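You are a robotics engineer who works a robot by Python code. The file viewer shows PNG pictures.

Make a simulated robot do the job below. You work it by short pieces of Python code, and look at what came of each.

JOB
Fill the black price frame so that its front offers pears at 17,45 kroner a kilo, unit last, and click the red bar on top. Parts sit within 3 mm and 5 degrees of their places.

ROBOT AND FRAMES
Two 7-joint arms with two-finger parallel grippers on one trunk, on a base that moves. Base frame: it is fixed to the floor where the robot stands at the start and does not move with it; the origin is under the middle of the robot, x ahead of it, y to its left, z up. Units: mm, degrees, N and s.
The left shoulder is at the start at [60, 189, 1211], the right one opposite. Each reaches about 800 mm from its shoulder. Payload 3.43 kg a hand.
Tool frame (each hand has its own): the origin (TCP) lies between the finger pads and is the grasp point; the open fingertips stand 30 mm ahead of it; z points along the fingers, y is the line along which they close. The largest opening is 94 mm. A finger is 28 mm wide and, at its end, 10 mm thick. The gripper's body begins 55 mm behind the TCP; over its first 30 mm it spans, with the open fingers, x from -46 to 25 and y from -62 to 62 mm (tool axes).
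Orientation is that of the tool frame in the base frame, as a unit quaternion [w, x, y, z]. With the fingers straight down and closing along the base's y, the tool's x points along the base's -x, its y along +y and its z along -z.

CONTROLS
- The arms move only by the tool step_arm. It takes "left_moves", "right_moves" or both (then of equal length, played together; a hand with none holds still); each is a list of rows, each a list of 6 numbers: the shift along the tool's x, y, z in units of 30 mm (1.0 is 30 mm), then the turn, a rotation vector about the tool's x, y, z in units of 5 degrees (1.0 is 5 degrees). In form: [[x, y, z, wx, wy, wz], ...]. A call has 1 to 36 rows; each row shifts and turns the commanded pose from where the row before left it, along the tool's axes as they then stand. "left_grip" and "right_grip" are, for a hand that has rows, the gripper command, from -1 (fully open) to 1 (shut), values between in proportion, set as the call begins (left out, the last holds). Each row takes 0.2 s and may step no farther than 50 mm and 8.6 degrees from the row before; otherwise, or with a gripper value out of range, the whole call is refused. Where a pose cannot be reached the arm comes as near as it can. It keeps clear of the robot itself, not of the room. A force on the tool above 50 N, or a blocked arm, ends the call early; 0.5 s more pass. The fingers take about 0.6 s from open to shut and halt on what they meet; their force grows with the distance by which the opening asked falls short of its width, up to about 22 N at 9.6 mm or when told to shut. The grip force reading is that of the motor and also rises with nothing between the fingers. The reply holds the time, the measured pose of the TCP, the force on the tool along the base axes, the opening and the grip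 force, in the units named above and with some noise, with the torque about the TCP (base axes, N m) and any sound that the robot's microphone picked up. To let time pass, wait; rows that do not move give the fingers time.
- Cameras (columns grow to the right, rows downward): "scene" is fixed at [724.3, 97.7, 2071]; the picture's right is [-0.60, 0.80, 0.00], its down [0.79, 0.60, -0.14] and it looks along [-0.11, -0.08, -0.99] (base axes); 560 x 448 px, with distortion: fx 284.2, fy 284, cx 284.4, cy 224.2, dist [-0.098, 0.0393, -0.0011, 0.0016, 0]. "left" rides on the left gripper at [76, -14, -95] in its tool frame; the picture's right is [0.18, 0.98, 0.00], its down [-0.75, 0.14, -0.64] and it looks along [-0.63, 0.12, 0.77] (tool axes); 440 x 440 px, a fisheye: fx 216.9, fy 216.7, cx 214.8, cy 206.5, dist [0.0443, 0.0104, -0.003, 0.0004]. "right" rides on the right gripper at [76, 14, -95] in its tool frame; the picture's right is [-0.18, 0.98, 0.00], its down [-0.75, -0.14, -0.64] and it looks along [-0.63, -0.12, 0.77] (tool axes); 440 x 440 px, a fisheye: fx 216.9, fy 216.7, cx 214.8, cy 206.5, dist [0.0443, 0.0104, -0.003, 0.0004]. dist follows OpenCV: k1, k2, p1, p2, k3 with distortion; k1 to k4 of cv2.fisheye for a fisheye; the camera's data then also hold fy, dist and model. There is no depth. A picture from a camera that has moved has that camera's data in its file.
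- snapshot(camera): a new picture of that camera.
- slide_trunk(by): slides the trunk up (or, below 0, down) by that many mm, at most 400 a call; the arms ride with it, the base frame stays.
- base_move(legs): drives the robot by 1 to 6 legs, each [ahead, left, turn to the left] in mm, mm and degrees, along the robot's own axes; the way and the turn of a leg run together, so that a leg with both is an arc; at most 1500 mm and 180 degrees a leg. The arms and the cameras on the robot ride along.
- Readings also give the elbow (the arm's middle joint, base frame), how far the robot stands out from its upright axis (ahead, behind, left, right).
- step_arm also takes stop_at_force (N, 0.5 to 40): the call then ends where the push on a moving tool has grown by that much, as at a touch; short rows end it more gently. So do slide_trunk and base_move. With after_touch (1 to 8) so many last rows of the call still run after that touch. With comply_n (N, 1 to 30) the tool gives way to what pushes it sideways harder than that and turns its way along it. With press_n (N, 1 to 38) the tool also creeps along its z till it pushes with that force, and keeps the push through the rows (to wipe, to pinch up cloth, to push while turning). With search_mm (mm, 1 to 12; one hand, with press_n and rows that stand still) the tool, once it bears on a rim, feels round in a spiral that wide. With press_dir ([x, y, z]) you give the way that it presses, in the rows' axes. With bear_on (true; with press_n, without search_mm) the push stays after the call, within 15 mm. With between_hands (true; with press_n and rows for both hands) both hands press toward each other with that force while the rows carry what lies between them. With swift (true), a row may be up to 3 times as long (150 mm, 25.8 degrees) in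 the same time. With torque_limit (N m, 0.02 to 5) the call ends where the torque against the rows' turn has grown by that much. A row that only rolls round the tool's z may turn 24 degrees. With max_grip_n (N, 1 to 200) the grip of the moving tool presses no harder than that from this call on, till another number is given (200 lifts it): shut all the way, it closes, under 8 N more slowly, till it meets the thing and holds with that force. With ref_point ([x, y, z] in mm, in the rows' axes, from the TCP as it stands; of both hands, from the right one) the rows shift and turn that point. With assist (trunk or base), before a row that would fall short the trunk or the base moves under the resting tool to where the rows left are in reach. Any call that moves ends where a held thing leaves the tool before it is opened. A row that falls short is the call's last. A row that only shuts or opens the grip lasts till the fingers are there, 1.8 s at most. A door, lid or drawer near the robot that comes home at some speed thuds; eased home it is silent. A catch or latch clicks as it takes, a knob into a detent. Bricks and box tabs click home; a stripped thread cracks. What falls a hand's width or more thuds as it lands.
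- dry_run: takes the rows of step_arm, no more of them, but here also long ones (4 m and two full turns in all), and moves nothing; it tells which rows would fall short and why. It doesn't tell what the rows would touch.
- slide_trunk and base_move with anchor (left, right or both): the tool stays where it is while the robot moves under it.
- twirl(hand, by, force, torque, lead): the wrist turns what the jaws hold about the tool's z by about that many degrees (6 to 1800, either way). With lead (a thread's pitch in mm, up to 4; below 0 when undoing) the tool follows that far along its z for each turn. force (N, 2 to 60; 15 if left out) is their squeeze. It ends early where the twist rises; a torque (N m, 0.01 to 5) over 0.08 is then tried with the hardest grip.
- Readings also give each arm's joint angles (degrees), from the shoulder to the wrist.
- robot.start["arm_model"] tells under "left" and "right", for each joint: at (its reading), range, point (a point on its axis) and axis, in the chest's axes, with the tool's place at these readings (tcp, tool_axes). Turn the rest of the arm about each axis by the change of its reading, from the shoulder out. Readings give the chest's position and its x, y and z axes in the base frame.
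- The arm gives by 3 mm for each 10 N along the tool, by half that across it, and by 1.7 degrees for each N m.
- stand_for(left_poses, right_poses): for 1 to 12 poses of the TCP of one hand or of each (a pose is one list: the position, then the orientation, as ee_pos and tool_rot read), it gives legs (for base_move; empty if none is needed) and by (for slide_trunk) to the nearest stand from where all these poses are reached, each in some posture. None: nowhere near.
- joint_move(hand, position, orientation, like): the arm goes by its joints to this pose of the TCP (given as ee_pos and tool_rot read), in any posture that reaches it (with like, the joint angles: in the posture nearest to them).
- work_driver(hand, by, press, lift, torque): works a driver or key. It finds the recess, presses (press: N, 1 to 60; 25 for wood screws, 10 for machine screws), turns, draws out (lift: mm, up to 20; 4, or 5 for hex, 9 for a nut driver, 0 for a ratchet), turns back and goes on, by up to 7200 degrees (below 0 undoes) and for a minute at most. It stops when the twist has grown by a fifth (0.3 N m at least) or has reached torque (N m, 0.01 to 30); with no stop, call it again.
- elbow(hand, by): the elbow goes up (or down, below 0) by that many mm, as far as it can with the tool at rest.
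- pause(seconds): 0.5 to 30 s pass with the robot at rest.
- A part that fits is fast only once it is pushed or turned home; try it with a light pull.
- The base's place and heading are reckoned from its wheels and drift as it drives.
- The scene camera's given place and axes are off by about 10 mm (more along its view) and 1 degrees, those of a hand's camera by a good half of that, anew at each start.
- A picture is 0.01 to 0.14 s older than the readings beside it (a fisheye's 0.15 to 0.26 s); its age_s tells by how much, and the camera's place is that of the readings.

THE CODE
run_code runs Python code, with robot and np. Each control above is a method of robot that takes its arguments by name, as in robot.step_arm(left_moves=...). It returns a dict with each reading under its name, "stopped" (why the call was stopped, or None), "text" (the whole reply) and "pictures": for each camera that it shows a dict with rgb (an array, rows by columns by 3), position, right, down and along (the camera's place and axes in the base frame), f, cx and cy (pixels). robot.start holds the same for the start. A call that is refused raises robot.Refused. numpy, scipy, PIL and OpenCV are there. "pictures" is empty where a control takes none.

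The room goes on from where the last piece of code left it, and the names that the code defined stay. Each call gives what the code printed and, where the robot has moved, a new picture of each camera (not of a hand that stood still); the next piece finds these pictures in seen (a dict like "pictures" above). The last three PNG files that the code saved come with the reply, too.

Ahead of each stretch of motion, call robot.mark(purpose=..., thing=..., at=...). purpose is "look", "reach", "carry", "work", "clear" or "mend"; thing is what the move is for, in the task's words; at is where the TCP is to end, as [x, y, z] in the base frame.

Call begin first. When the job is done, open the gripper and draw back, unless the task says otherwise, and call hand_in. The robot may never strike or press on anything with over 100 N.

Request:
begin()

```text
The code runs in /workdir/runs/start0.
clock: 0.0
left_ee_pos: [468.9, 120.9, 1146.3]
left_tool_rot: [-0.001, 0.0, 1.0, 0.0]
left_ft_force: [-0.7, 0.5, -0.4]
left_moment: [-0.01, -0.01, -0.01]
left_width: 94.1
left_finger_force: 0.1
left_joint angles: [-9.3, 26.1, 0.4, 98.7, 0.0, 54.7, 9.3]
left_elbow: [229.8, 161.6, 1480.8]
right_ee_pos: [231.2, -388.7, 1162.8]
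right_tool_rot: [0.0, 0.0, 1.0, 0.0]
right_ft_force: [-0.1, 0.3, -0.7]
right_moment: [-0.03, 0.02, 0.0]
right_width: 94.1
right_finger_force: 0.1
right_joint angles: [49.6, 1.0, 0.4, 131.8, 0.0, 46.8, -49.7]
right_elbow: [86.0, -219.5, 1529.8]
trunk travel left (down, up): [-783.0, 207.0]
robot x, y, heading: [-1.6, -0.5, 0.1]
stands out: [515.0, 230.0, 263.0, 451.0]
chest position: [2.1, -0.5, 1211.5]
chest axes: [[1.0, 0.0, -0.001], [0.0, 1.0, 0.0006], [0.001, -0.0006, 1.0]]
at 0 s; pictures: scene, right, left
```

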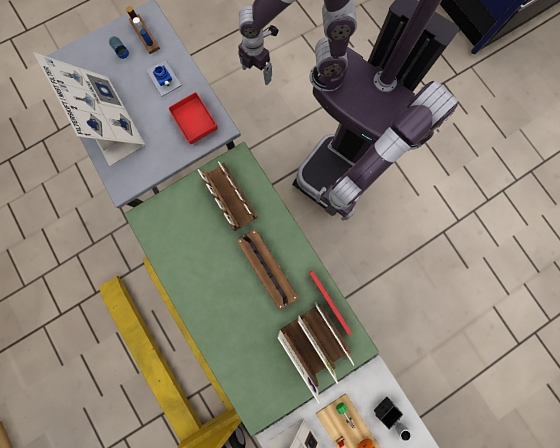

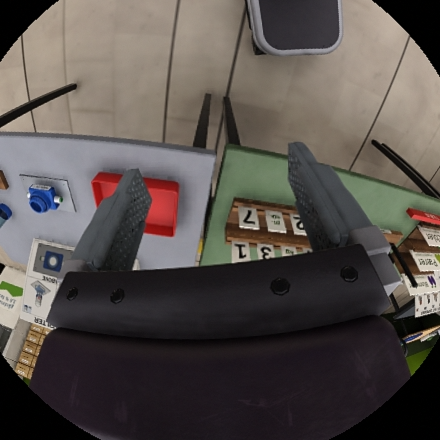

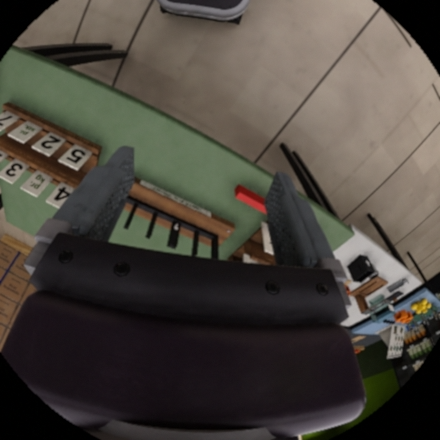

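```python
from PIL import Image
import cv2
print(robot.start.keys())
for k,v in robot.start['pictures'].items():
    print(k,{a:b for a,b in v.items() if a!='rgb'})
print(robot.start['arm_model'])
def save(img,name,box=None,s=3):
    im=Image.fromarray(np.asarray(img).astype(np.uint8))
    if box: im=im.crop(box)
    im=im.resize((int(im.width*s),int(im.height*s)),Image.BICUBIC); im.save(name)
P=robot.start['pictures']
save(P['scene']['rgb'],'a.png',(160,130,400,430),4)
save(P['left']['rgb'],'b.png',None,2.5)
save(P['right']['rgb'],'c.png',(200,140,440,340),4.5)
```

```text
dict_keys(['stopped', 'text', 'clock', 'left_ee_pos', 'left_tool_rot', 'left_ft_force', 'left_moment', 'left_width', 'left_finger_force', 'left_joint angles', 'left_elbow', 'right_ee_pos', 'right_tool_rot', 'right_ft_force', 'right_moment', 'right_width', 'right_finger_force', 'right_joint angles', 'right_elbow', 'trunk travel left (down, up)', 'robot x, y, heading', 'stands out', 'chest position', 'chest axes', 'pictures', 'arm_model'])
scene {'position': array([ 724.3,   97.7, 2071. ]), 'right': array([-0.6015,  0.7988,  0.    ]), 'down': array([ 0.791 ,  0.5957, -0.1394]), 'along': array([-0.1114, -0.0839, -0.9902]), 'f': 284.2, 'cx': 284.4, 'cy': 224.2, 'fy': 284.0, 'dist': array([-0.098 ,  0.0393, -0.0011,  0.0016,  0.    ]), 'model': 'radial', 'age_s': 0.048}
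right {'position': array([ 154.8, -373.9, 1258.8]), 'right': array([ 1.842e-01,  9.828e-01, -3.000e-04]), 'down': array([ 0.7542, -0.1411,  0.6414]), 'along': array([ 0.6303, -0.1185, -0.7672]), 'f': 216.9, 'cx': 214.8, 'cy': 206.5, 'fy': 216.7, 'dist': array([ 0.0443,  0.0104, -0.003 ,  0.0004]), 'model': 'fisheye', 'age_s': 0.223}
left {'position': array([ 393. ,  107.1, 1241.2]), 'right': array([-1.841e-01,  9.829e-01,  4.000e-04]), 'down': array([0.7531, 0.1408, 0.6427]), 'along': array([ 0.6316,  0.1186, -0.7661]), 'f': 216.9, 'cx': 214.8, 'cy': 206.5, 'fy': 216.7, 'dist': array([ 0.0443,  0.0104, -0.003 ,  0.0004]), 'model': 'fisheye', 'age_s': 0.237}
{'left': {'at': [-9.28, 26.15, 0.42, 98.72, 0.0, 54.71, 9.27], 'range': [[-129.0, 129.0], [-18.0, 155.0], [-26.0, 95.0], [2.0, 147.0], [-164.0, 164.0], [-115.0, 55.0], [-172.0, 172.0]], 'point': [[58.9, 189.5, -99.7], [58.8, 189.6, 0.3], [127.7, 178.4, 142.9], [228.2, 162.0, 269.5], [317.7, 147.4, 247.9], [466.0, 123.1, 141.8], [466.1, 123.1, 71.8]], 'axis': [[-0.001, 0.0006, 1.0], [0.1612, 0.9869, -0.0004], [0.1612, 0.9869, -0.0004], [0.1612, 0.9869, -0.0004], [-0.8061, 0.132, 0.5768], [0.1612, 0.9869, -0.0004], [-0.001, 0.0006, 1.0]], 'slides': [False, False, False, False, False, False, False], 'tcp': [466.2, 123.0, -63.2], 'tool_axes': [[-1.0, 0.0001, -0.001], [0.0001, 1.0, -0.0006], [0.001, -0.0006, -1.0]]}, 'right': {'at': [49.64, 0.95, 0.36, 131.84, 0.01, 46.84, -49.65], 'range': [[-129.0, 129.0], [-18.0, 155.0], [-26.0, 95.0], [2.0, 147.0], [-164.0, 164.0], [-115.0, 55.0], [-172.0, 172.0]], 'point': [[58.9, -188.1, -99.4], [58.8, -188.1, 0.6], [60.3, -190.0, 159.3], [85.0, -219.1, 317.3], [141.2, -285.3, 283.5], [228.3, -387.6, 157.9], [228.3, -387.7, 87.9]], 'axis': [[0.001, -0.0006, -1.0], [0.762, 0.6476, 0.0004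], [0.762, 0.6476, 0.0004], [0.762, 0.6476, 0.0004], [0.4732, -0.5563, -0.6831], [0.762, 0.6476, 0.0005], [0.0012, -0.0007, -1.0]], 'slides': [False, False, False, False, False, False, False], 'tcp': [228.5, -387.8, -47.1], 'tool_axes': [[-1.0, -0.0002, -0.0012], [-0.0002, 1.0, -0.0007], [0.0012, -0.0007, -1.0]]}}
at 0 s; pictures: a.png, b.png, c.png
```

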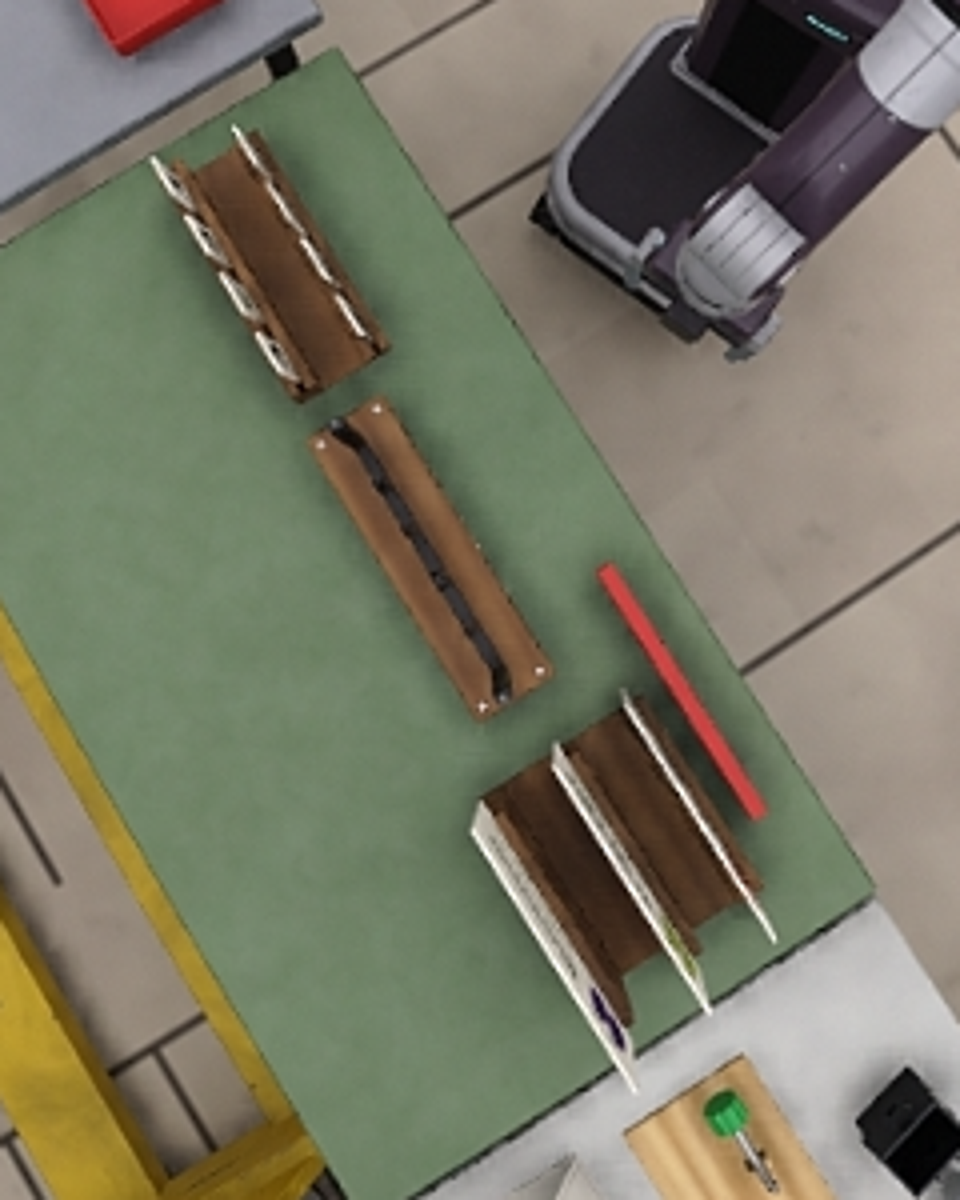

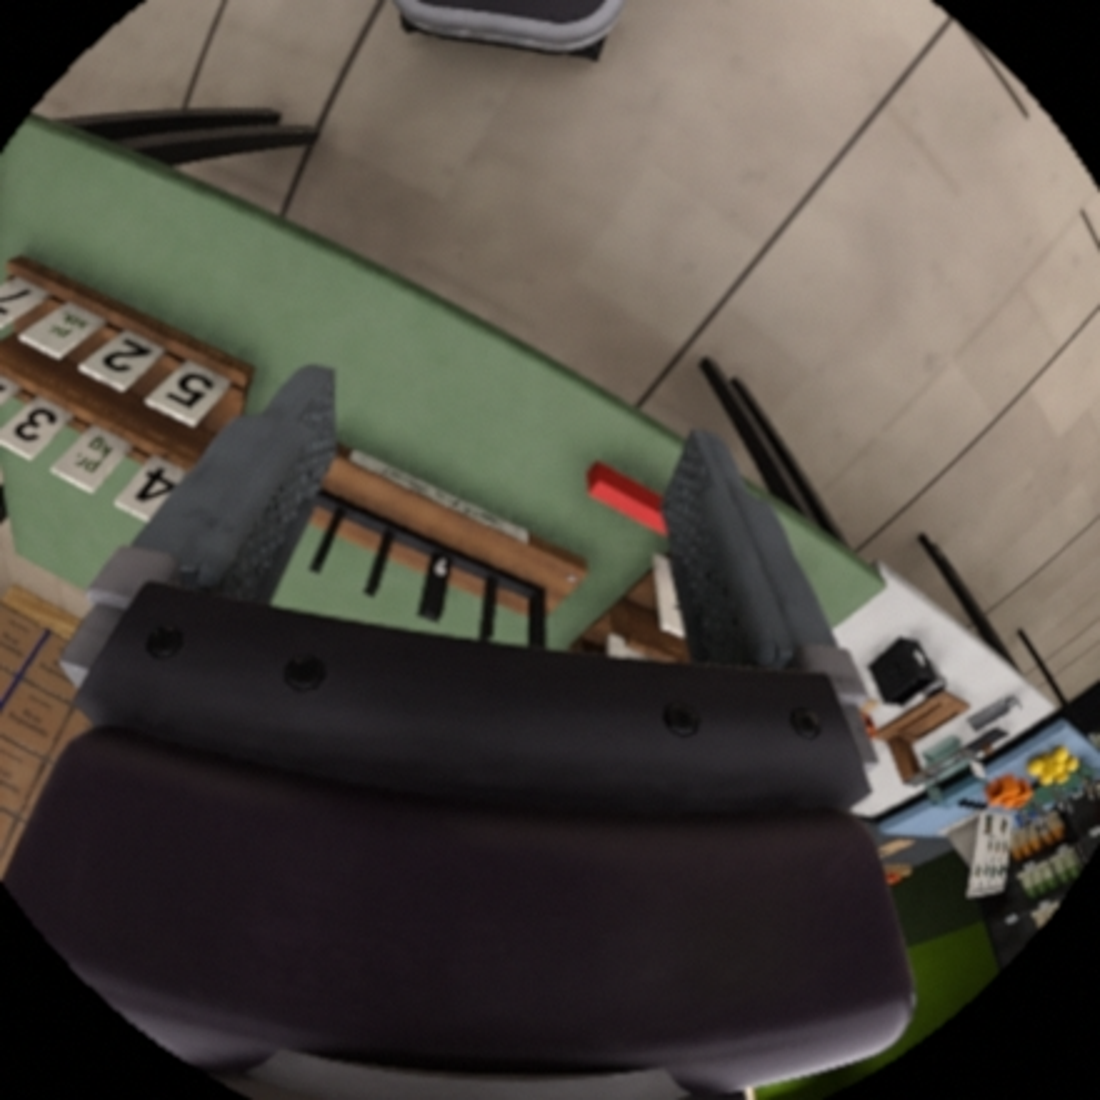

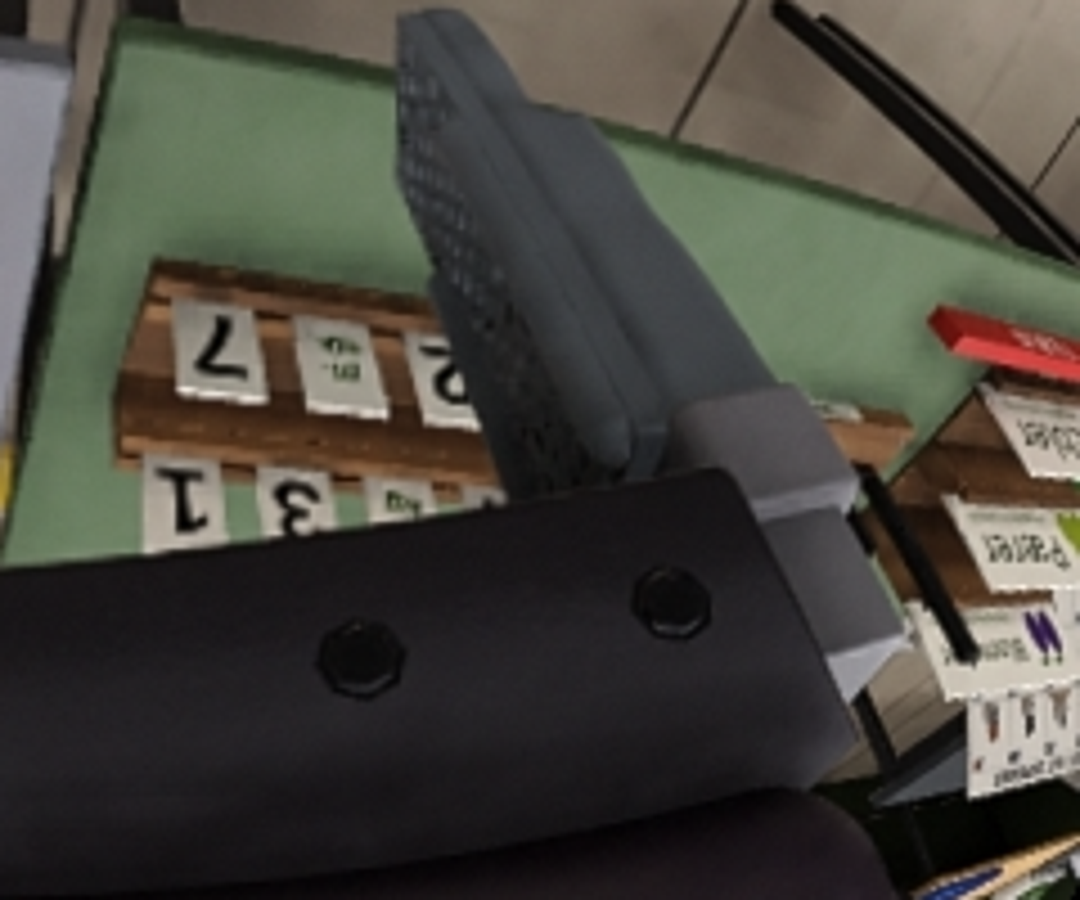

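```python
from scipy.spatial.transform import Rotation as Rot, Slerp
from scipy.optimize import least_squares
np.set_printoptions(precision=2,suppress=True,linewidth=150)
def camR(c): return np.stack([c['right'],c['down'],c['along']],1).astype(float)
def proj(c,X):
    X=np.asarray(X,float); sh=X.shape[:-1]
    p=(X.reshape(-1,3)-c['position'])@camR(c)
    d=c['dist']
    if c['model']=='fisheye':
        r=np.hypot(p[:,0],p[:,1])+1e-12; th=np.arctan2(r,p[:,2])
        td=th*(1+d[0]*th**2+d[1]*th**4+d[2]*th**6+d[3]*th**8)
        x=td*p[:,0]/r;y=td*p[:,1]/r
    else:
        a=p[:,0]/p[:,2];b=p[:,1]/p[:,2];r2=a*a+b*b
        k=1+d[0]*r2+d[1]*r2**2+d[4]*r2**3
        x=a*k+2*d[2]*a*b+d[3]*(r2+2*a*a); y=b*k+d[2]*(r2+2*b*b)+2*d[3]*a*b
    return np.stack([x*c['f']+c['cx'],y*c['fy']+c['cy']],1).reshape(sh+(2,))
def ray(c,uv):
    K=np.array([[c['f'],0,c['cx']],[0,c['fy'],c['cy']],[0,0,1.]])
    d=c['dist']
    if c['model']=='fisheye':
        x=(uv[0]-c['cx'])/c['f'];y=(uv[1]-c['cy'])/c['fy'];td=np.hypot(x,y)+1e-12;th=td
        for i in range(30): th=td/(1+d[0]*th**2+d[1]*th**4+d[2]*th**6+d[3]*th**8)
        v=np.array([np.sin(th)*x/td,np.sin(th)*y/td,np.cos(th)])
    else:
        q=cv2.undistortPointsIter(np.array([[uv]],float),K,np.array(d,float),None,None,(3,50,1e-9))[0,0]
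        v=np.array([q[0],q[1],1.]);v/=np.linalg.norm(v)
    return camR(c)@v
def onz(c,uv,z):
    r=ray(c,uv);return c['position']+r*(z-c['position'][2])/r[2]
def onplane(c,uv,p0,n):
    r=ray(c,uv);return c['position']+r*((np.asarray(p0)-c['position'])@n)/(r@n)
def tri(*obs):
    A=np.zeros((3,3));b=np.zeros(3)
    for c,uv in obs:
        r=ray(c,uv);M=np.eye(3)-np.outer(r,r);A+=M;b+=M@c['position']
    X=np.linalg.solve(A,b)
    return X,[proj(c,X)-uv for c,uv in obs]
def snap(cam,n=4):
    L=[robot.snapshot(camera=cam) for i in range(n)]
    c=dict(L[-1]['pictures'][cam]); c['rgb']=np.mean([l['pictures'][cam]['rgb'] for l in L],0).astype(np.float32)
    for k in ('position','right','down','along'): c[k]=np.mean([l['pictures'][cam][k] for l in L],0)
    c['read']={k:v for k,v in L[-1].items() if k!='pictures'}
    return c
def remap(c,X):
    uv=proj(c,X).astype(np.float32)
    return np.clip(cv2.remap(np.asarray(c['rgb'],np.float32),uv[...,0],uv[...,1],cv2.INTER_CUBIC),0,255)
def vview(c,target,fov=60,W=1000,H=800,up=(0,0,1)):
    a=np.asarray(target,float)-c['position'];a/=np.linalg.norm(a)
    r=np.cross(a,up);r/=np.linalg.norm(r);d=np.cross(a,r)
    f=W/2/np.tan(np.radians(fov/2))
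    u,v=np.meshgrid(np.arange(W)-W/2,np.arange(H)-H/2)
    X=c['position']+100*(a+u[...,None]/f*r+v[...,None]/f*d)
    return dict(rgb=remap(c,X),position=c['position'],right=r,down=d,along=a,f=f,fy=f,cx=W/2,cy=H/2,dist=np.zeros(5),model='radial')
S0=snap('scene',8);L0=snap('left',8);R0=snap('right',8)
print(S0['read'].keys())
print(tri((S0,(160+385/4,130+348/4)),(L0,(250/2.5,368/2.5))))
print(tri((S0,(160+540/4,130+671/4)),(L0,(570/2.5,578/2.5))))
print(tri((S0,(160+338/4,130+47/4)),(R0,(200+118/4.5,140+22/4.5))))
print(tri((S0,(160+874/4,130+890/4)),(L0,(880/2.5,570/2.5))))
vL=vview(L0,(650,0,850),100);save(vL['rgb'],'a.png',None,1)
vR=vview(R0,(650,0,850),70);save(vR['rgb'],'b.png',None,1)
```

```text
dict_keys(['stopped', 'text', 'taken'])
(array([ 631.99, -131.81,  789.39]), [array([0.22, 0.41]), array([-0.84, -0.34])])
(array([811.34, 221.24, 831.67]), [array([0.26, 0.06]), array([-0.42,  0.06])])
(array([ 370.3 , -395.81,  783.85]), [array([2.29, 0.52]), array([-3.69,  2.99])])
(array([786.71, 669.95, 775.34]), [array([ 0.42, -0.1 ]), array([-0.47,  0.2 ])])
at 0 s; pictures: a.png, b.png
```

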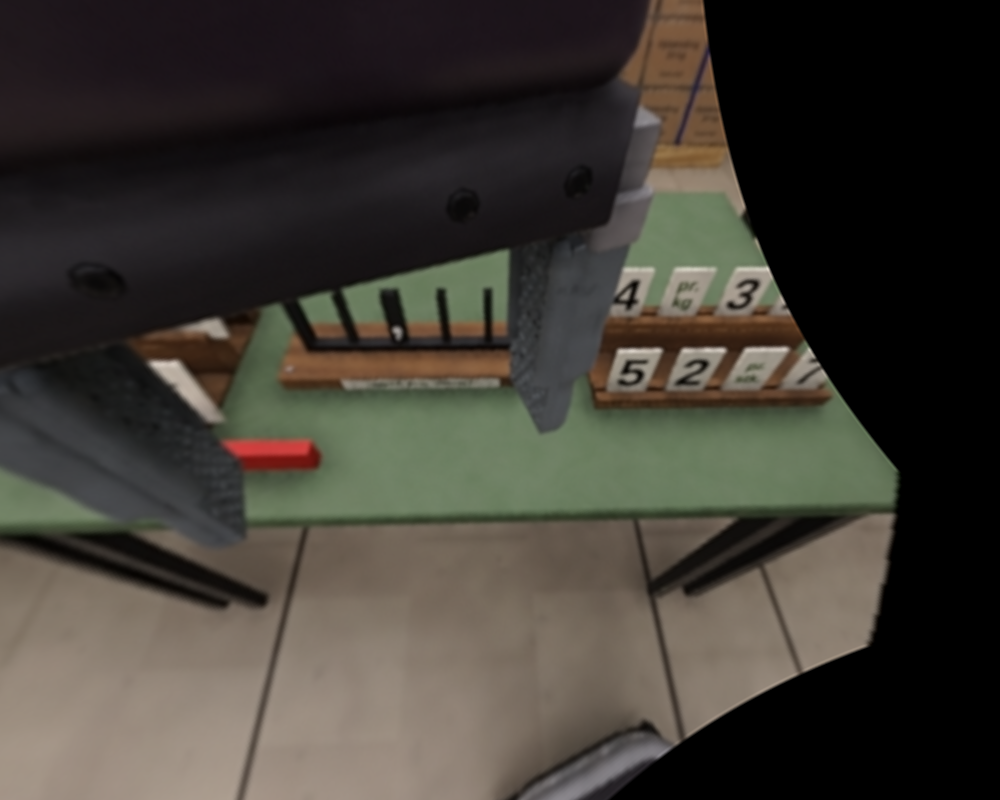

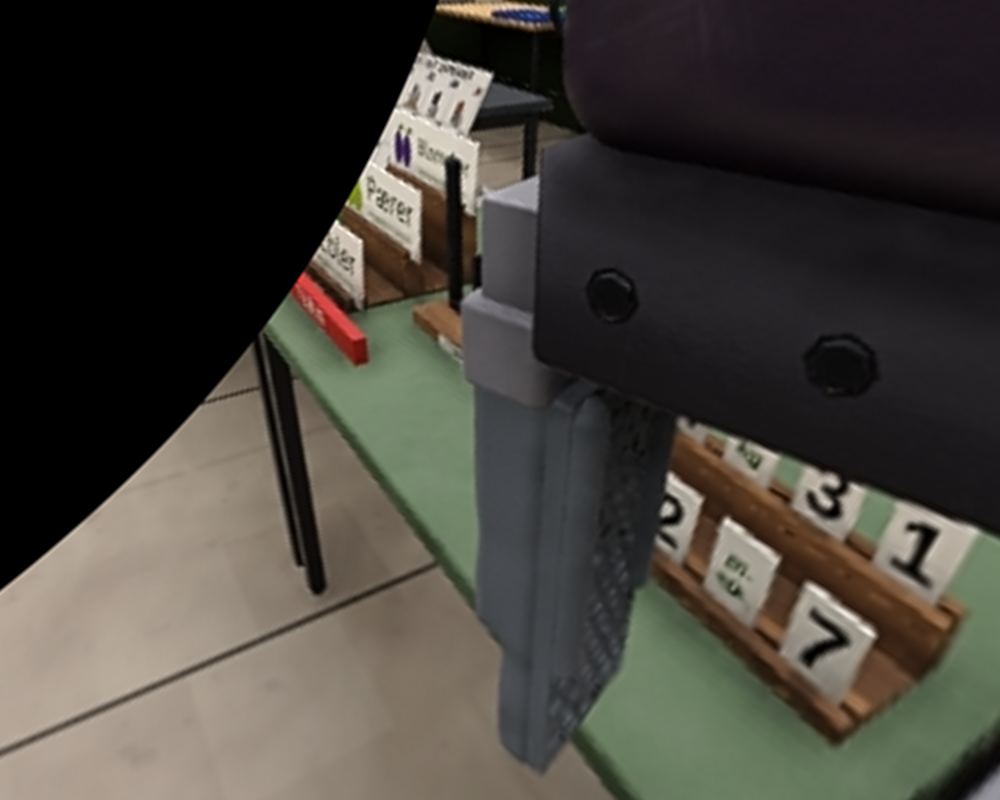

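```python
from PIL import ImageDraw
def ortho(c,p0,eu,ev,ur,vr,s,name,grid=50,lines=True):
    # picture right = eu, picture up = ev
    p0,eu,ev=[np.asarray(a,float) for a in (p0,eu,ev)]
    u=np.arange(ur[0],ur[1],1/s);v=np.arange(vr[1],vr[0],-1/s)
    U,V=np.meshgrid(u,v);X=p0+U[...,None]*eu+V[...,None]*ev
    rgb=remap(c,X)
    if name:
        im=Image.fromarray(rgb.astype(np.uint8));d=ImageDraw.Draw(im,'RGBA')
        for g in np.arange(np.ceil(ur[0]/grid)*grid,ur[1],grid):
            x=(g-ur[0])*s;d.line([(x,0),(x,im.height if lines else 12)],fill=(0,255,255,70 if lines else 255));d.text((x+2,2),'%g'%g,fill=(255,255,0,255))
        for g in np.arange(np.ceil(vr[0]/grid)*grid,vr[1],grid):
            y=(vr[1]-g)*s;d.line([(0,y),(im.width if lines else 12,y)],fill=(0,255,255,70 if lines else 255));d.text((2,y+2),'%g'%g,fill=(255,255,0,255))
        im.save(name)
    return rgb
ortho(S0,(0,0,795),(0,-1,0),(1,0,0),(-750,500),(300,1150),1,'a.png');
vL2=vview(L0,(720,60,820),55);save(vL2['rgb'],'b.png',None,1)
vL3=vview(L0,(600,-230,830),45);save(vL3['rgb'],'c.png',None,1)
```

```text
at 0 s; pictures: a.png, b.png, c.png
```

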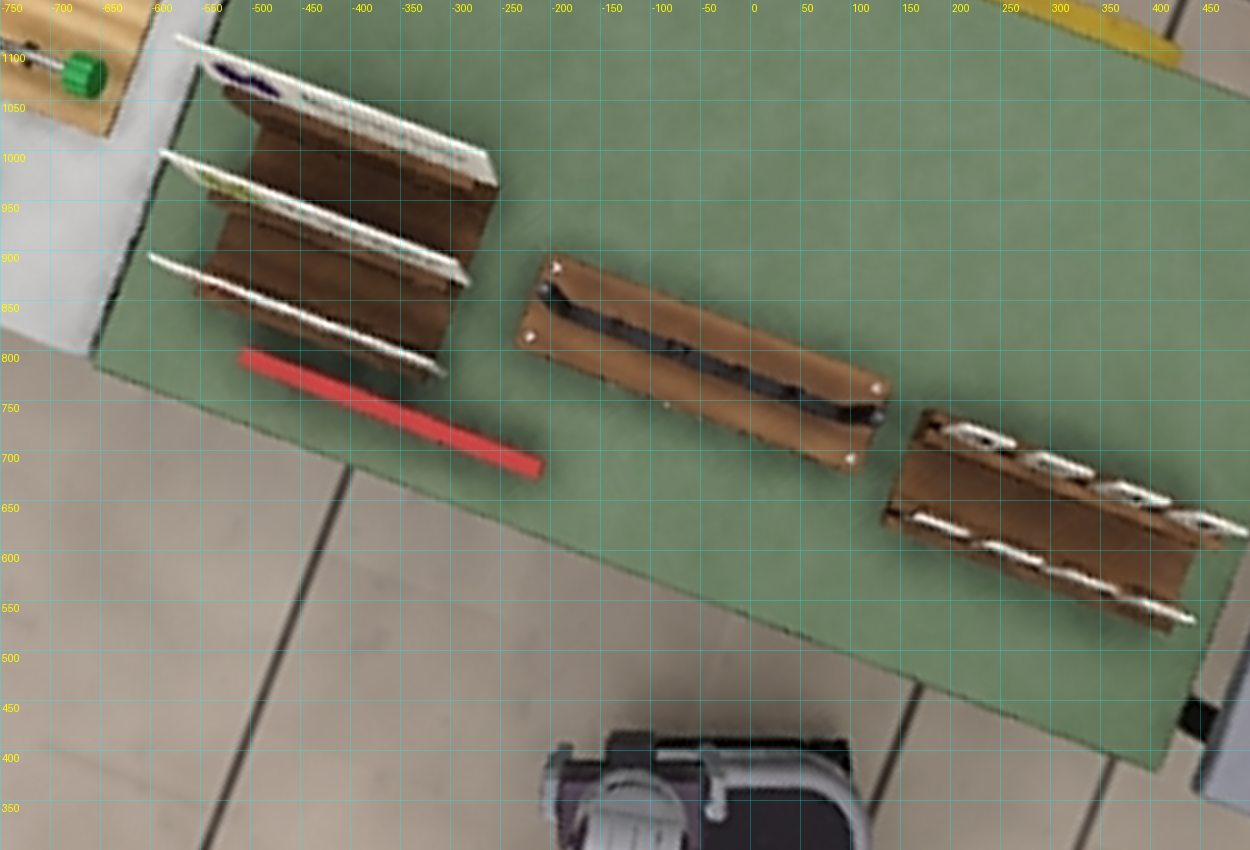

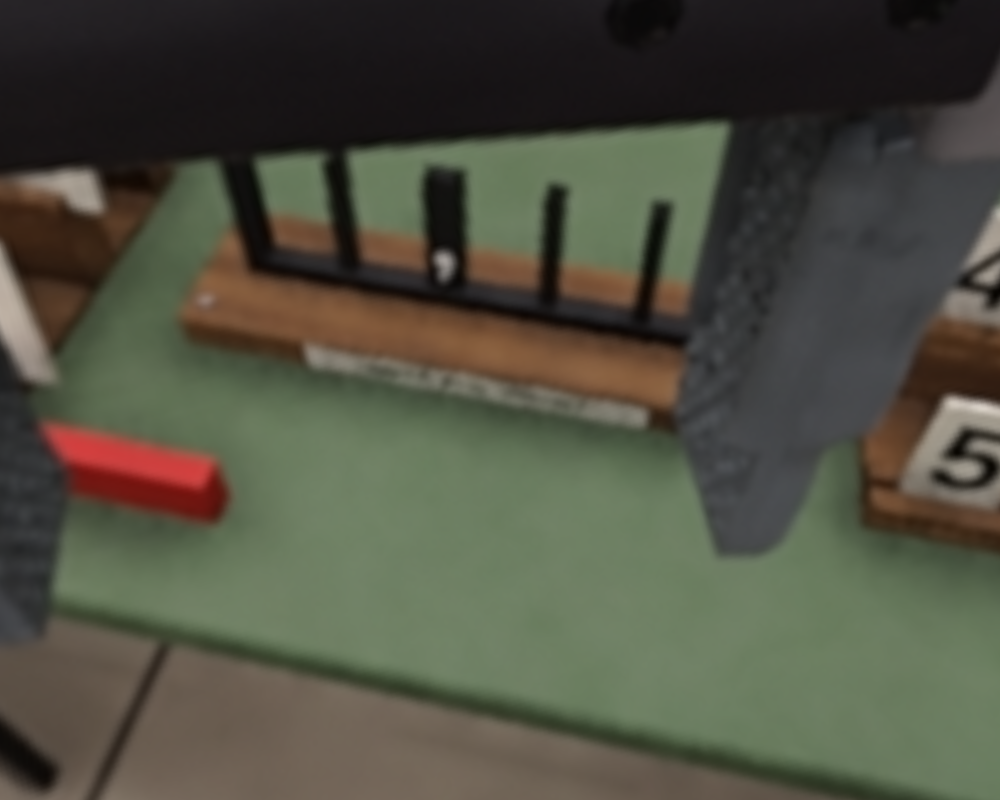

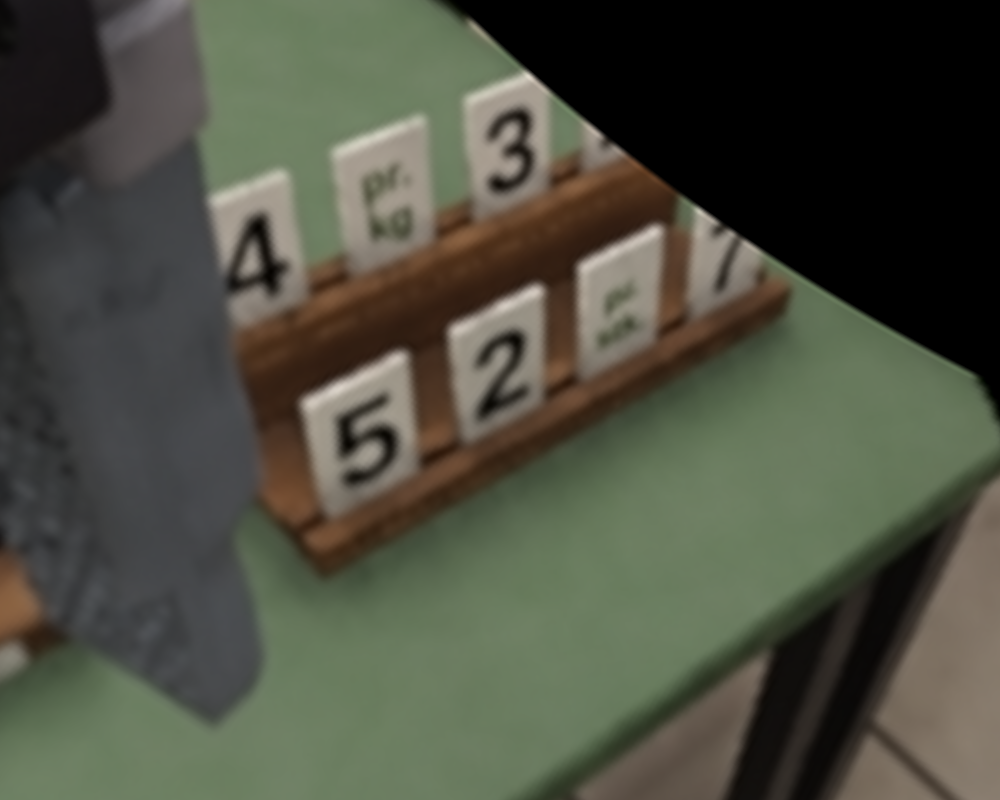

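```python
sc=lambda u,v:(160+u/4-.375,130+v/4-.375)
print('post top',tri((S0,sc(503,698)),(vR,(453,159))))
print('post bottom',tri((vL2,(262,262)),(vR,(455,310))))
print('comma top',tri((S0,sc(440,580)),(vL2,(445,170))))
print('bar end',tri((S0,sc(605,568)),(vL2,(218,466)),(vR,(361,337))))
print('stk top R',tri((vL3,(660,228)),(vR,(778,555))))
print('stk top L',tri((vL3,(580,262)),(vR,(727,520))))
print('pear top R',tri((S0,sc(554,762)),(vR,(420,196))))
print('base front',tri((S0,sc(530,215)),(L0,(404/2.5,30/2.5))))
ortho(S0,(0,0,1200),(0,-1,0),(1,0,0),(-400,550),(-300,600),1,'a.png');
ortho(S0,(0,0,280),(0,-1,0),(1,0,0),(-400,550),(-300,600),1,'b.png');
AM=robot.start['arm_model']
def fk(hand,q,allp=False):
    m=AM[hand];R=np.eye(3);t=np.zeros(3);pts=[]
    for i in range(7):
        p=np.array(m['point'][i]);a=np.array(m['axis'][i]);a=a/np.linalg.norm(a)
        pts.append(R@p+t)
        Ri=Rot.from_rotvec(a*np.radians(q[i]-m['at'][i])).as_matrix()
        t=t+R@(p-Ri@p);R=R@Ri
    P_=R@np.array(m['tcp'])+t;Rt=R@np.array(m['tool_axes']).T
    return (P_,Rt,np.array(pts)) if allp else (P_,Rt)
def ik(hand,p,R,q0=None):
    m=AM[hand];lo,hi=np.array(m['range']).T
    q0=np.clip(np.array(m['at'] if q0 is None else q0,float),lo+.5,hi-.5)
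    def f(q):
        a,b=fk(hand,q);return np.r_[a-p,300*Rot.from_matrix(b@R.T).as_rotvec(),0.01*(q[2]-0)]
    r=least_squares(f,q0,bounds=(lo,hi));return r.x,np.linalg.norm(r.fun[:6])
```

```text
post top (array([ 830.2 ,  194.44, 1027.43]), [array([ 2.84, -0.22]), array([ 8.47, -0.29])])
post bottom (array([811.24, 188.94, 842.94]), [array([-2.49, 17.01]), array([ 4.67, -5.91])])
comma top (array([793.3 ,  76.97, 923.74]), [array([0.25, 0.17]), array([ 2.35, -0.39])])
bar end (array([674.  , 211.53, 847.26]), [array([ 1.95, -0.91]), array([-9.59,  7.19]), array([11.87, -1.55])])
stk top R (array([ 562.96, -313.41,  890.11]), [array([1.22, 2.8 ]), array([ 1.35, -1.5 ])])
stk top L (array([ 580.54, -270.56,  889.13]), [array([3.75, 8.25]), array([ 3.57, -4.08])])
pear top R (array([855.54, 275.62, 960.47]), [array([ 2.91, -0.33]), array([ 8.36, -0.14])])
base front (array([ 209.7 , -211.83,  -28.55]), [array([0.46, 1.64]), array([-1.87, -1.62])])
at 0 s; pictures: a.png, b.png
```

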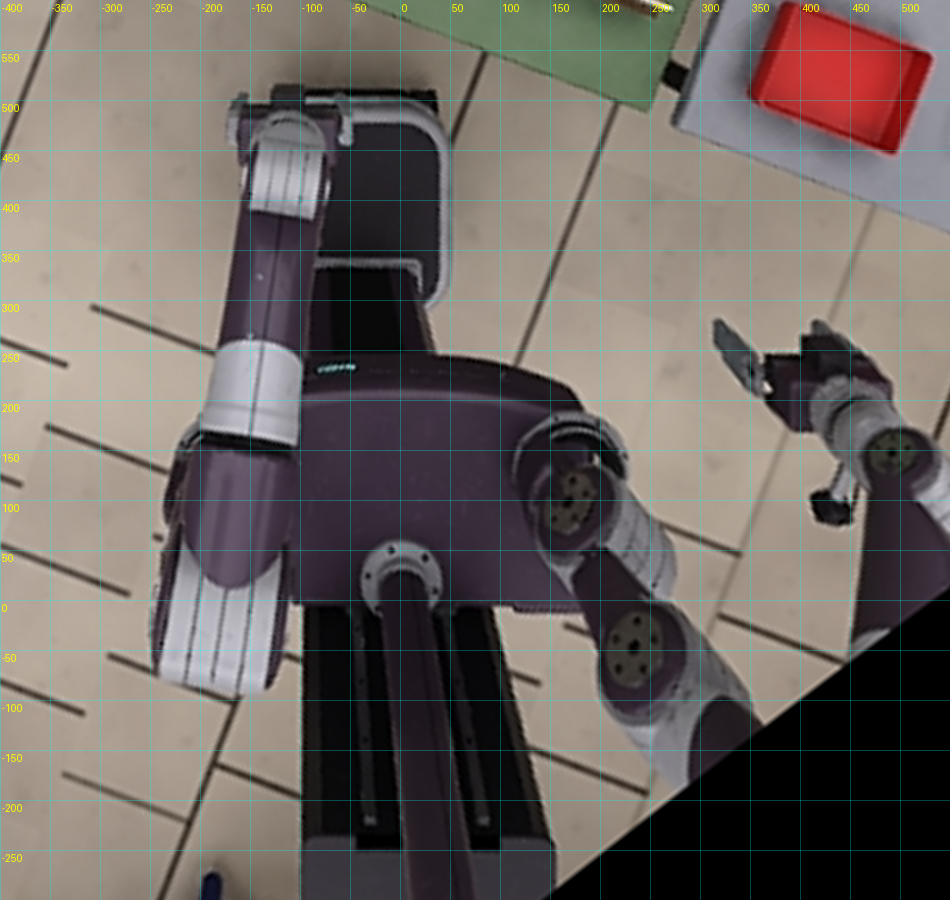

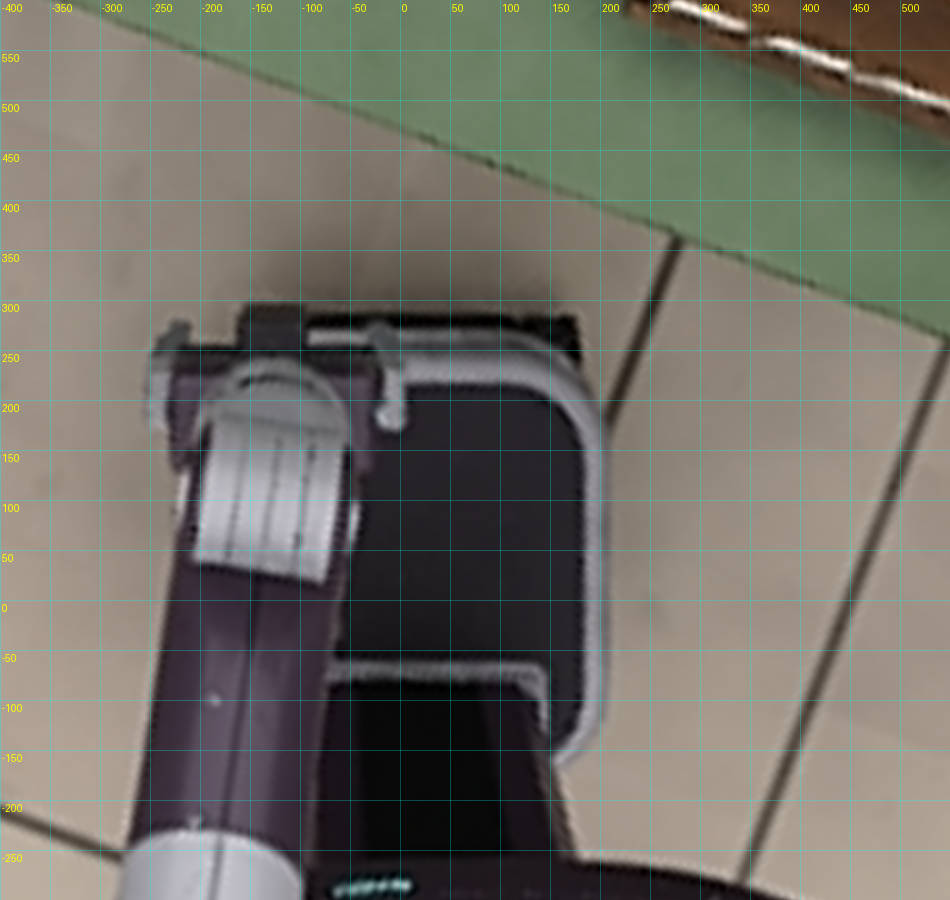

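```python
TH=np.radians(-20); RT=Rot.from_euler('z',TH).as_matrix()   # table axes n,l,up
EN,EL,EZ=RT.T
W=lambda n,l,z: RT@np.array([n,l,z],float)
Tt=lambda X: np.asarray(X,float)@RT
def q2R(q): return Rot.from_quat([q[1],q[2],q[3],q[0]]).as_matrix()
def R2q(R): q=Rot.from_matrix(R).as_quat(); return [q[3],q[0],q[1],q[2]]
RD=np.diag([-1.,1,-1])
def ori(yaw,tilt=0,roll=0):
    # yaw: way that the camera looks, from table n (left +); tilt: fingers swung toward the way of looking
    return RT@Rot.from_euler('z',yaw,degrees=True).as_matrix()@Rot.from_euler('x',roll,degrees=True).as_matrix()@Rot.from_euler('y',-tilt,degrees=True).as_matrix()@RD
ST=dict(robot.start)
def upd(r):
    ST.update({k:v for k,v in r.items() if k!='pictures'}); return r
def pose(h): return np.array(ST[h+'_ee_pos'],float),q2R(ST[h+'_tool_rot'])
HC={}
for h in ('left','right'):
    p,R=pose(h);c=robot.start['pictures'][h];HC[h]=(R.T@(c['position']-p),R.T@camR(c))
print(HC)
def vcam(h,p,R):
    c=dict(robot.start['pictures'][h]);c['position']=p+R@HC[h][0];M=R@HC[h][1];c['right'],c['down'],c['along']=M.T;return c
stand=(240,260)
def tik(h,p,R,zc=1211,q0=None):
    return ik(h,RT.T@(p-W(stand[0],stand[1],zc)),RT.T@R,q0)
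for nm,h,p,R in [('wait','left',W(540,540,1050),ori(-60,35)),('t1','right',W(720,-160,950),ori(90,28)),('t1up','right',W(720,-160,1010),ori(90,28)),('t7','right',W(637,-150,900),ori(90)),
   ('s1','right',W(712,420,925),ori(90,28)),('s2up','right',W(712,375,1010),ori(90)),('s5up','right',W(712,200,1010),ori(90,-40)),('kg','right',W(720,0,950),ori(90,-40)),
   ('card','left',W(706,700,970),ori(-90)),('cardup','left',W(712,310,1160),ori(-90)),('cardup0','left',W(712,700,1160),ori(-90)),('bar','left',W(575,590,850),ori(-90))]:
    for zc in (1211,1330):
        print(nm,zc,*tik(h,p,R,zc))
c=vcam('left',W(540,540,1050),ori(-60,35))
im=Image.fromarray(L0['rgb'].astype(np.uint8)).resize((880,880));d=ImageDraw.Draw(im)
pts=np.array([W(712,460,1040),W(712,460,840),W(712,160,840),W(712,160,1040),W(712,460,1040)])
d.line([tuple(2*u) for u in proj(c,pts)],fill=(255,0,0));im.save('a.png')
```

```text
{'left': (array([ 76.09, -13.8 , -94.75]), array([[ 0.18, -0.75, -0.63],
       [ 0.98,  0.14,  0.12],
       [-0.  , -0.64,  0.76]])), 'right': (array([ 76.4,  14.8, -96. ]), array([[-0.18, -0.75, -0.63],
       [ 0.98, -0.14, -0.12],
       [ 0.  , -0.64,  0.77]]))}
wait 1211 [  46.48   27.68    0.    141.04   59.75   39.46 -162.79] 6.699453228863479e-12
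wait 1330 [ 46.53  53.71   0.   135.99 -92.4  -33.32 -17.03] 1.6282727366919948e-12
t1 1211 [  37.41   70.75  -12.35   82.39   26.29   55.   -144.81] 30.854787972647234
t1 1330 [  37.63   90.36  -12.34   64.86   26.45   55.   -145.85] 19.56783434940026
t1up 1211 [  37.16   61.57  -12.35   89.14   26.1    55.   -143.58] 44.541024585758755
t1up 1330 [  37.57   80.25  -12.34   74.39   26.41   55.   -145.57] 22.45243394415427
t7 1211 [  33.27   57.92    0.    103.99   -0.01   18.16 -123.25] 5.671785215874566e-12
t7 1330 [  33.27   77.93    0.     90.88   -0.02   11.26 -123.24] 8.245383259301119e-12
s1 1211 [ -31.38   65.74    0.     80.23   54.01   29.77 -105.42] 4.0575735984701127e-13
s1 1330 [ -31.4    85.09    0.     65.13   60.57   27.46 -112.88] 2.4210410571221088e-11
s2up 1211 [-36.26  55.87   0.    73.89   0.08  50.27 -53.78] 1.0357076445253742e-11
s2up 1330 [-36.28  71.29   0.    68.69   0.1   40.04 -53.79] 3.9691138301277036e-13
s5up 1211 [-30.94  59.01 -12.35 101.43 -40.19  55.   -30.32] 42.00708695335421
s5up 1330 [-31.67  78.4  -12.34  86.9  -40.79  55.   -26.79] 19.338064752573384
kg 1211 [ -8.1   59.31   0.    98.43 -59.48  47.57 -30.62] 2.045795650944381e-13
kg 1330 [ -8.11  78.94   0.    85.29 -65.01  44.55 -22.65] 2.90075580672559e-13
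card 1211 [  31.58   55.37    0.     85.66   -0.09   39.   -121.52] 1.5594017572249434e-13
card 1330 [  31.6    72.61   -0.     77.57   -0.12   29.85 -121.5 ] 6.493244693600055e-13
cardup 1211 [-18.68  34.11 -12.3  101.4   -0.02  55.   -71.32] 12.308695177784914
cardup 1330 [-18.68  40.91  -0.    98.57  -0.02  40.59 -71.31] 1.9996720628920008e-13
cardup0 1211 [  31.19   39.76  -12.31   93.09   -0.07   55.   -121.16] 29.28910462204252
cardup0 1330 [  31.2    47.66   -0.     83.99   -0.08   48.39 -121.15] 9.212884024781338e-12
bar 1211 [  26.97   45.88   30.54  103.85 -164.      0.24   47.02] 0.010591767163713697
bar 1330 [  26.99   59.97   48.99   71.31 -164.      0.24   47.  ] 0.012530077737534197
at 0 s; pictures: a.png
```

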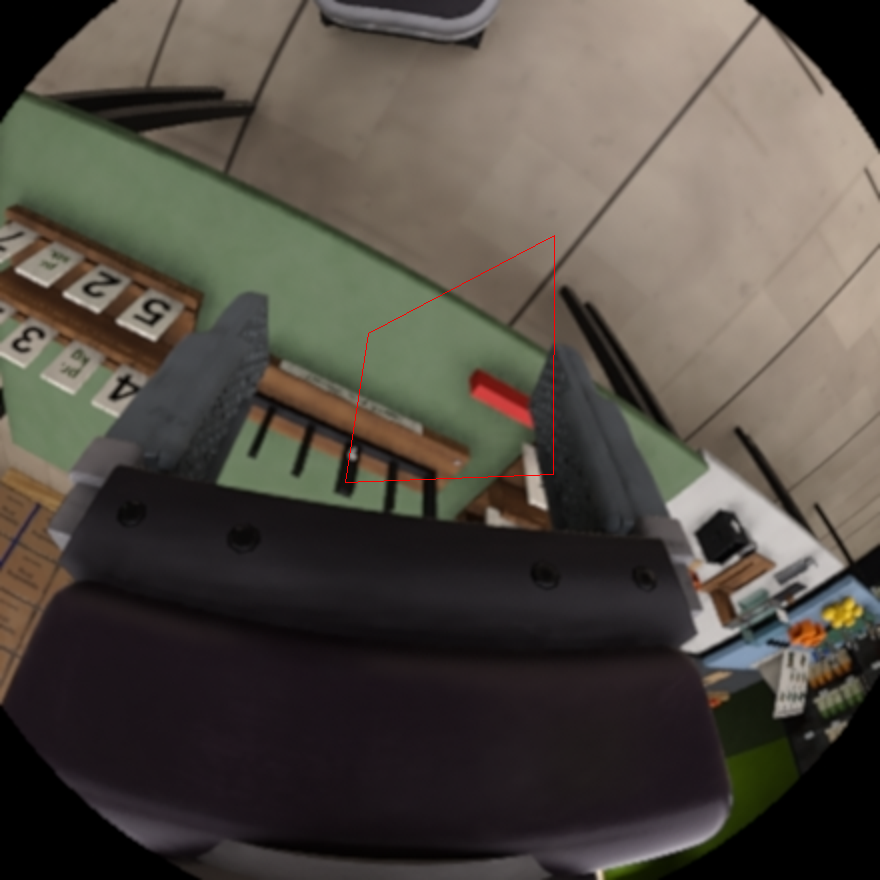

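```python
def seed(h,yaw): return [0,60,0,90,0,30,(-yaw if h=='right' else yaw)]
tests=[('t1up','right',(720,-165,1000),90,20),('s1up','right',(712,415,1010),90,20),('s2up','right',(712,375,1010),90,0),('s5up','right',(712,205,1010),-90,20),('kg','right',(720,0,1000),-90,20),
   ('cardup','left',(712,310,1160),-90,0),('cardup0','left',(712,700,1130),-90,0),('bar','left',(575,590,850),-90,0),('wait','left',(540,540,1050),-52,35)]
for stand in [(240,260),(270,260),(270,230),(290,260)]:
  for zc in (1280,1360):
    print(stand,zc,[ (nm,)+tuple(np.round([ (r:=tik(h,W(*p),ori(y,t),zc,[0,60,0,90,0,30,-y if h=='right' else y]))[0][5],r[0][3],r[1]]).astype(int).tolist()) for nm,h,p,y,t in tests])
```

```text
(240, 260) 1280 [('t1up', 55, 76, 5), ('s1up', 32, 78, 0), ('s2up', 43, 72, 0), ('s5up', 44, 90, 0), ('kg', 30, 101, 0), ('cardup', 48, 97, 0), ('cardup0', 51, 83, 0), ('bar', -9, 113, 0), ('wait', 36, 116, 0)]
(240, 260) 1360 [('t1up', 54, 58, 0), ('s1up', 28, 71, 0), ('s2up', 39, 65, 0), ('s5up', 39, 83, 0), ('kg', 26, 94, 0), ('cardup', 36, 99, 0), ('cardup0', 41, 84, 0), ('bar', -9, 99, 0), ('wait', 36, 87, 0)]
(270, 260) 1280 [('t1up', 53, 77, 0), ('s1up', 27, 87, 0), ('s2up', 38, 81, 0), ('s5up', 40, 98, 0), ('kg', 26, 109, 0), ('cardup', 44, 104, 0), ('cardup0', 47, 92, 0), ('bar', -14, 119, 0), ('wait', 36, 114, 0)]
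(270, 260) 1360 [('t1up', 49, 69, 0), ('s1up', 23, 80, 0), ('s2up', 33, 75, 0), ('s5up', 34, 91, 0), ('kg', 23, 102, 0), ('cardup', 32, 107, 0), ('cardup0', 36, 92, 0), ('bar', -14, 104, 0), ('wait', 36, 85, 0)]
(270, 230) 1280 [('t1up', 48, 83, 0), ('s1up', 29, 80, 0), ('s2up', 42, 74, 0), ('s5up', 43, 93, 0), ('kg', 27, 108, 0), ('cardup', 43, 107, 0), ('cardup0', 50, 86, 0), ('bar', -11, 115, 0), ('wait', 37, 116, 0)]
(270, 230) 1360 [('t1up', 44, 76, 0), ('s1up', 25, 74, 0), ('s2up', 37, 67, 0), ('s5up', 37, 87, 0), ('kg', 23, 102, 0), ('cardup', 31, 109, 0), ('cardup0', 40, 87, 0), ('bar', -11, 101, 0), ('wait', 37, 86, 0)]
(290, 260) 1280 [('t1up', 50, 82, 0), ('s1up', 24, 92, 0), ('s2up', 35, 86, 0), ('s5up', 37, 103, 0), ('kg', 24, 114, 0), ('cardup', 42, 109, 0), ('cardup0', 44, 97, 0), ('bar', -18, 122, 0), ('wait', 37, 113, 0)]
(290, 260) 1360 [('t1up', 45, 75, 0), ('s1up', 20, 85, 0), ('s2up', 29, 80, 0), ('s5up', 31, 96, 0), ('kg', 21, 107, 0), ('cardup', 29, 112, 0), ('cardup0', 33, 97, 0), ('bar', -18, 108, 0), ('wait', 37, 85, 0)]
at 0 s; pictures: none, as the robot has not moved
```

```python
stand=(270,235)
robot.mark(purpose='reach',thing='price tiles in the rack',at=[float(x) for x in W(501,-154,1253)])
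r=upd(robot.slide_trunk(by=90));print(r['stopped'])
r=upd(robot.base_move(legs=[[310,186,-20.1]]));print(r['text'])
```

```text
None
clock: 4.5
left_ee_pos: [819.3, 73.3, 1235.1]
left_tool_rot: [-0.002, 0.177, 0.984, 0.001]
left_ft_force: [-0.6, 0.4, 0.4]
left_moment: [0.01, 0.01, -0.03]
left_width: 94.1
left_finger_force: 0.1
left_joint angles: [-9.3, 27.3, -1.7, 99.7, 0.0, 54.7, 9.3]
left_elbow: [608.5, 196.3, 1567.4]
right_ee_pos: [418.2, -322.2, 1251.8]
right_tool_rot: [-0.002, 0.178, 0.984, 0.0]
right_ft_force: [-0.8, 0.6, 0.3]
right_moment: [0.0, -0.01, 0.0]
right_width: 94.1
right_finger_force: 0.0
right_joint angles: [49.6, 0.1, 2.1, 130.8, 0.0, 47.1, -49.6]
right_elbow: [344.5, -112.3, 1617.3]
trunk travel left (down, up): [-873.0, 117.0]
robot x, y, heading: [337.7, 124.8, -20.5]
stands out: [516.0, 255.0, 264.0, 451.0]
chest position: [339.1, 123.6, 1301.3]
chest axes: [[0.9367, -0.35, -0.0019], [0.35, 0.9367, 0.0001], [0.0017, -0.0008, 1.0]]
at 4 s; pictures: scene, right, left
```

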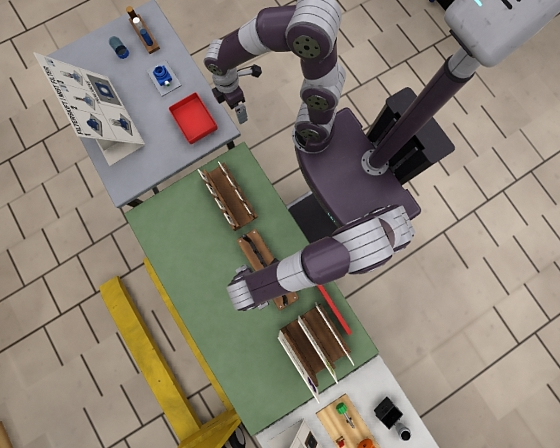

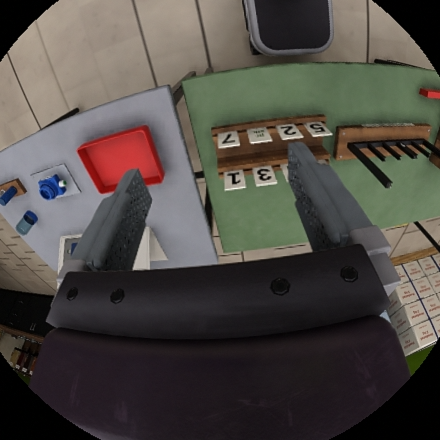

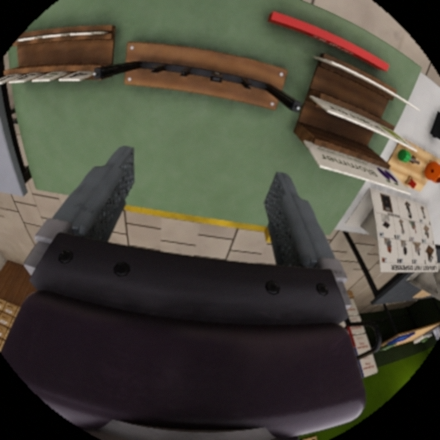

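```python
L1=snap('left',8);R1=snap('right',8)
print(Tt(L1['position']),Tt(R1['position']))
v1=vview(L1,W(715,310,850),60,1200,600,up=EN);save(v1['rgb'],'a.png',None,1)
v2=vview(R1,W(715,270,920),36,1000,900);save(v2['rgb'],'b.png',None,1)
v3=vview(R1,W(680,-50,870),40,1100,800);save(v3['rgb'],'c.png',None,1)
```

```text
[ 668.45  335.24 1331.1 ] [ 426.14 -143.4  1348.8 ]
at 4 s; pictures: a.png, b.png, c.png
```

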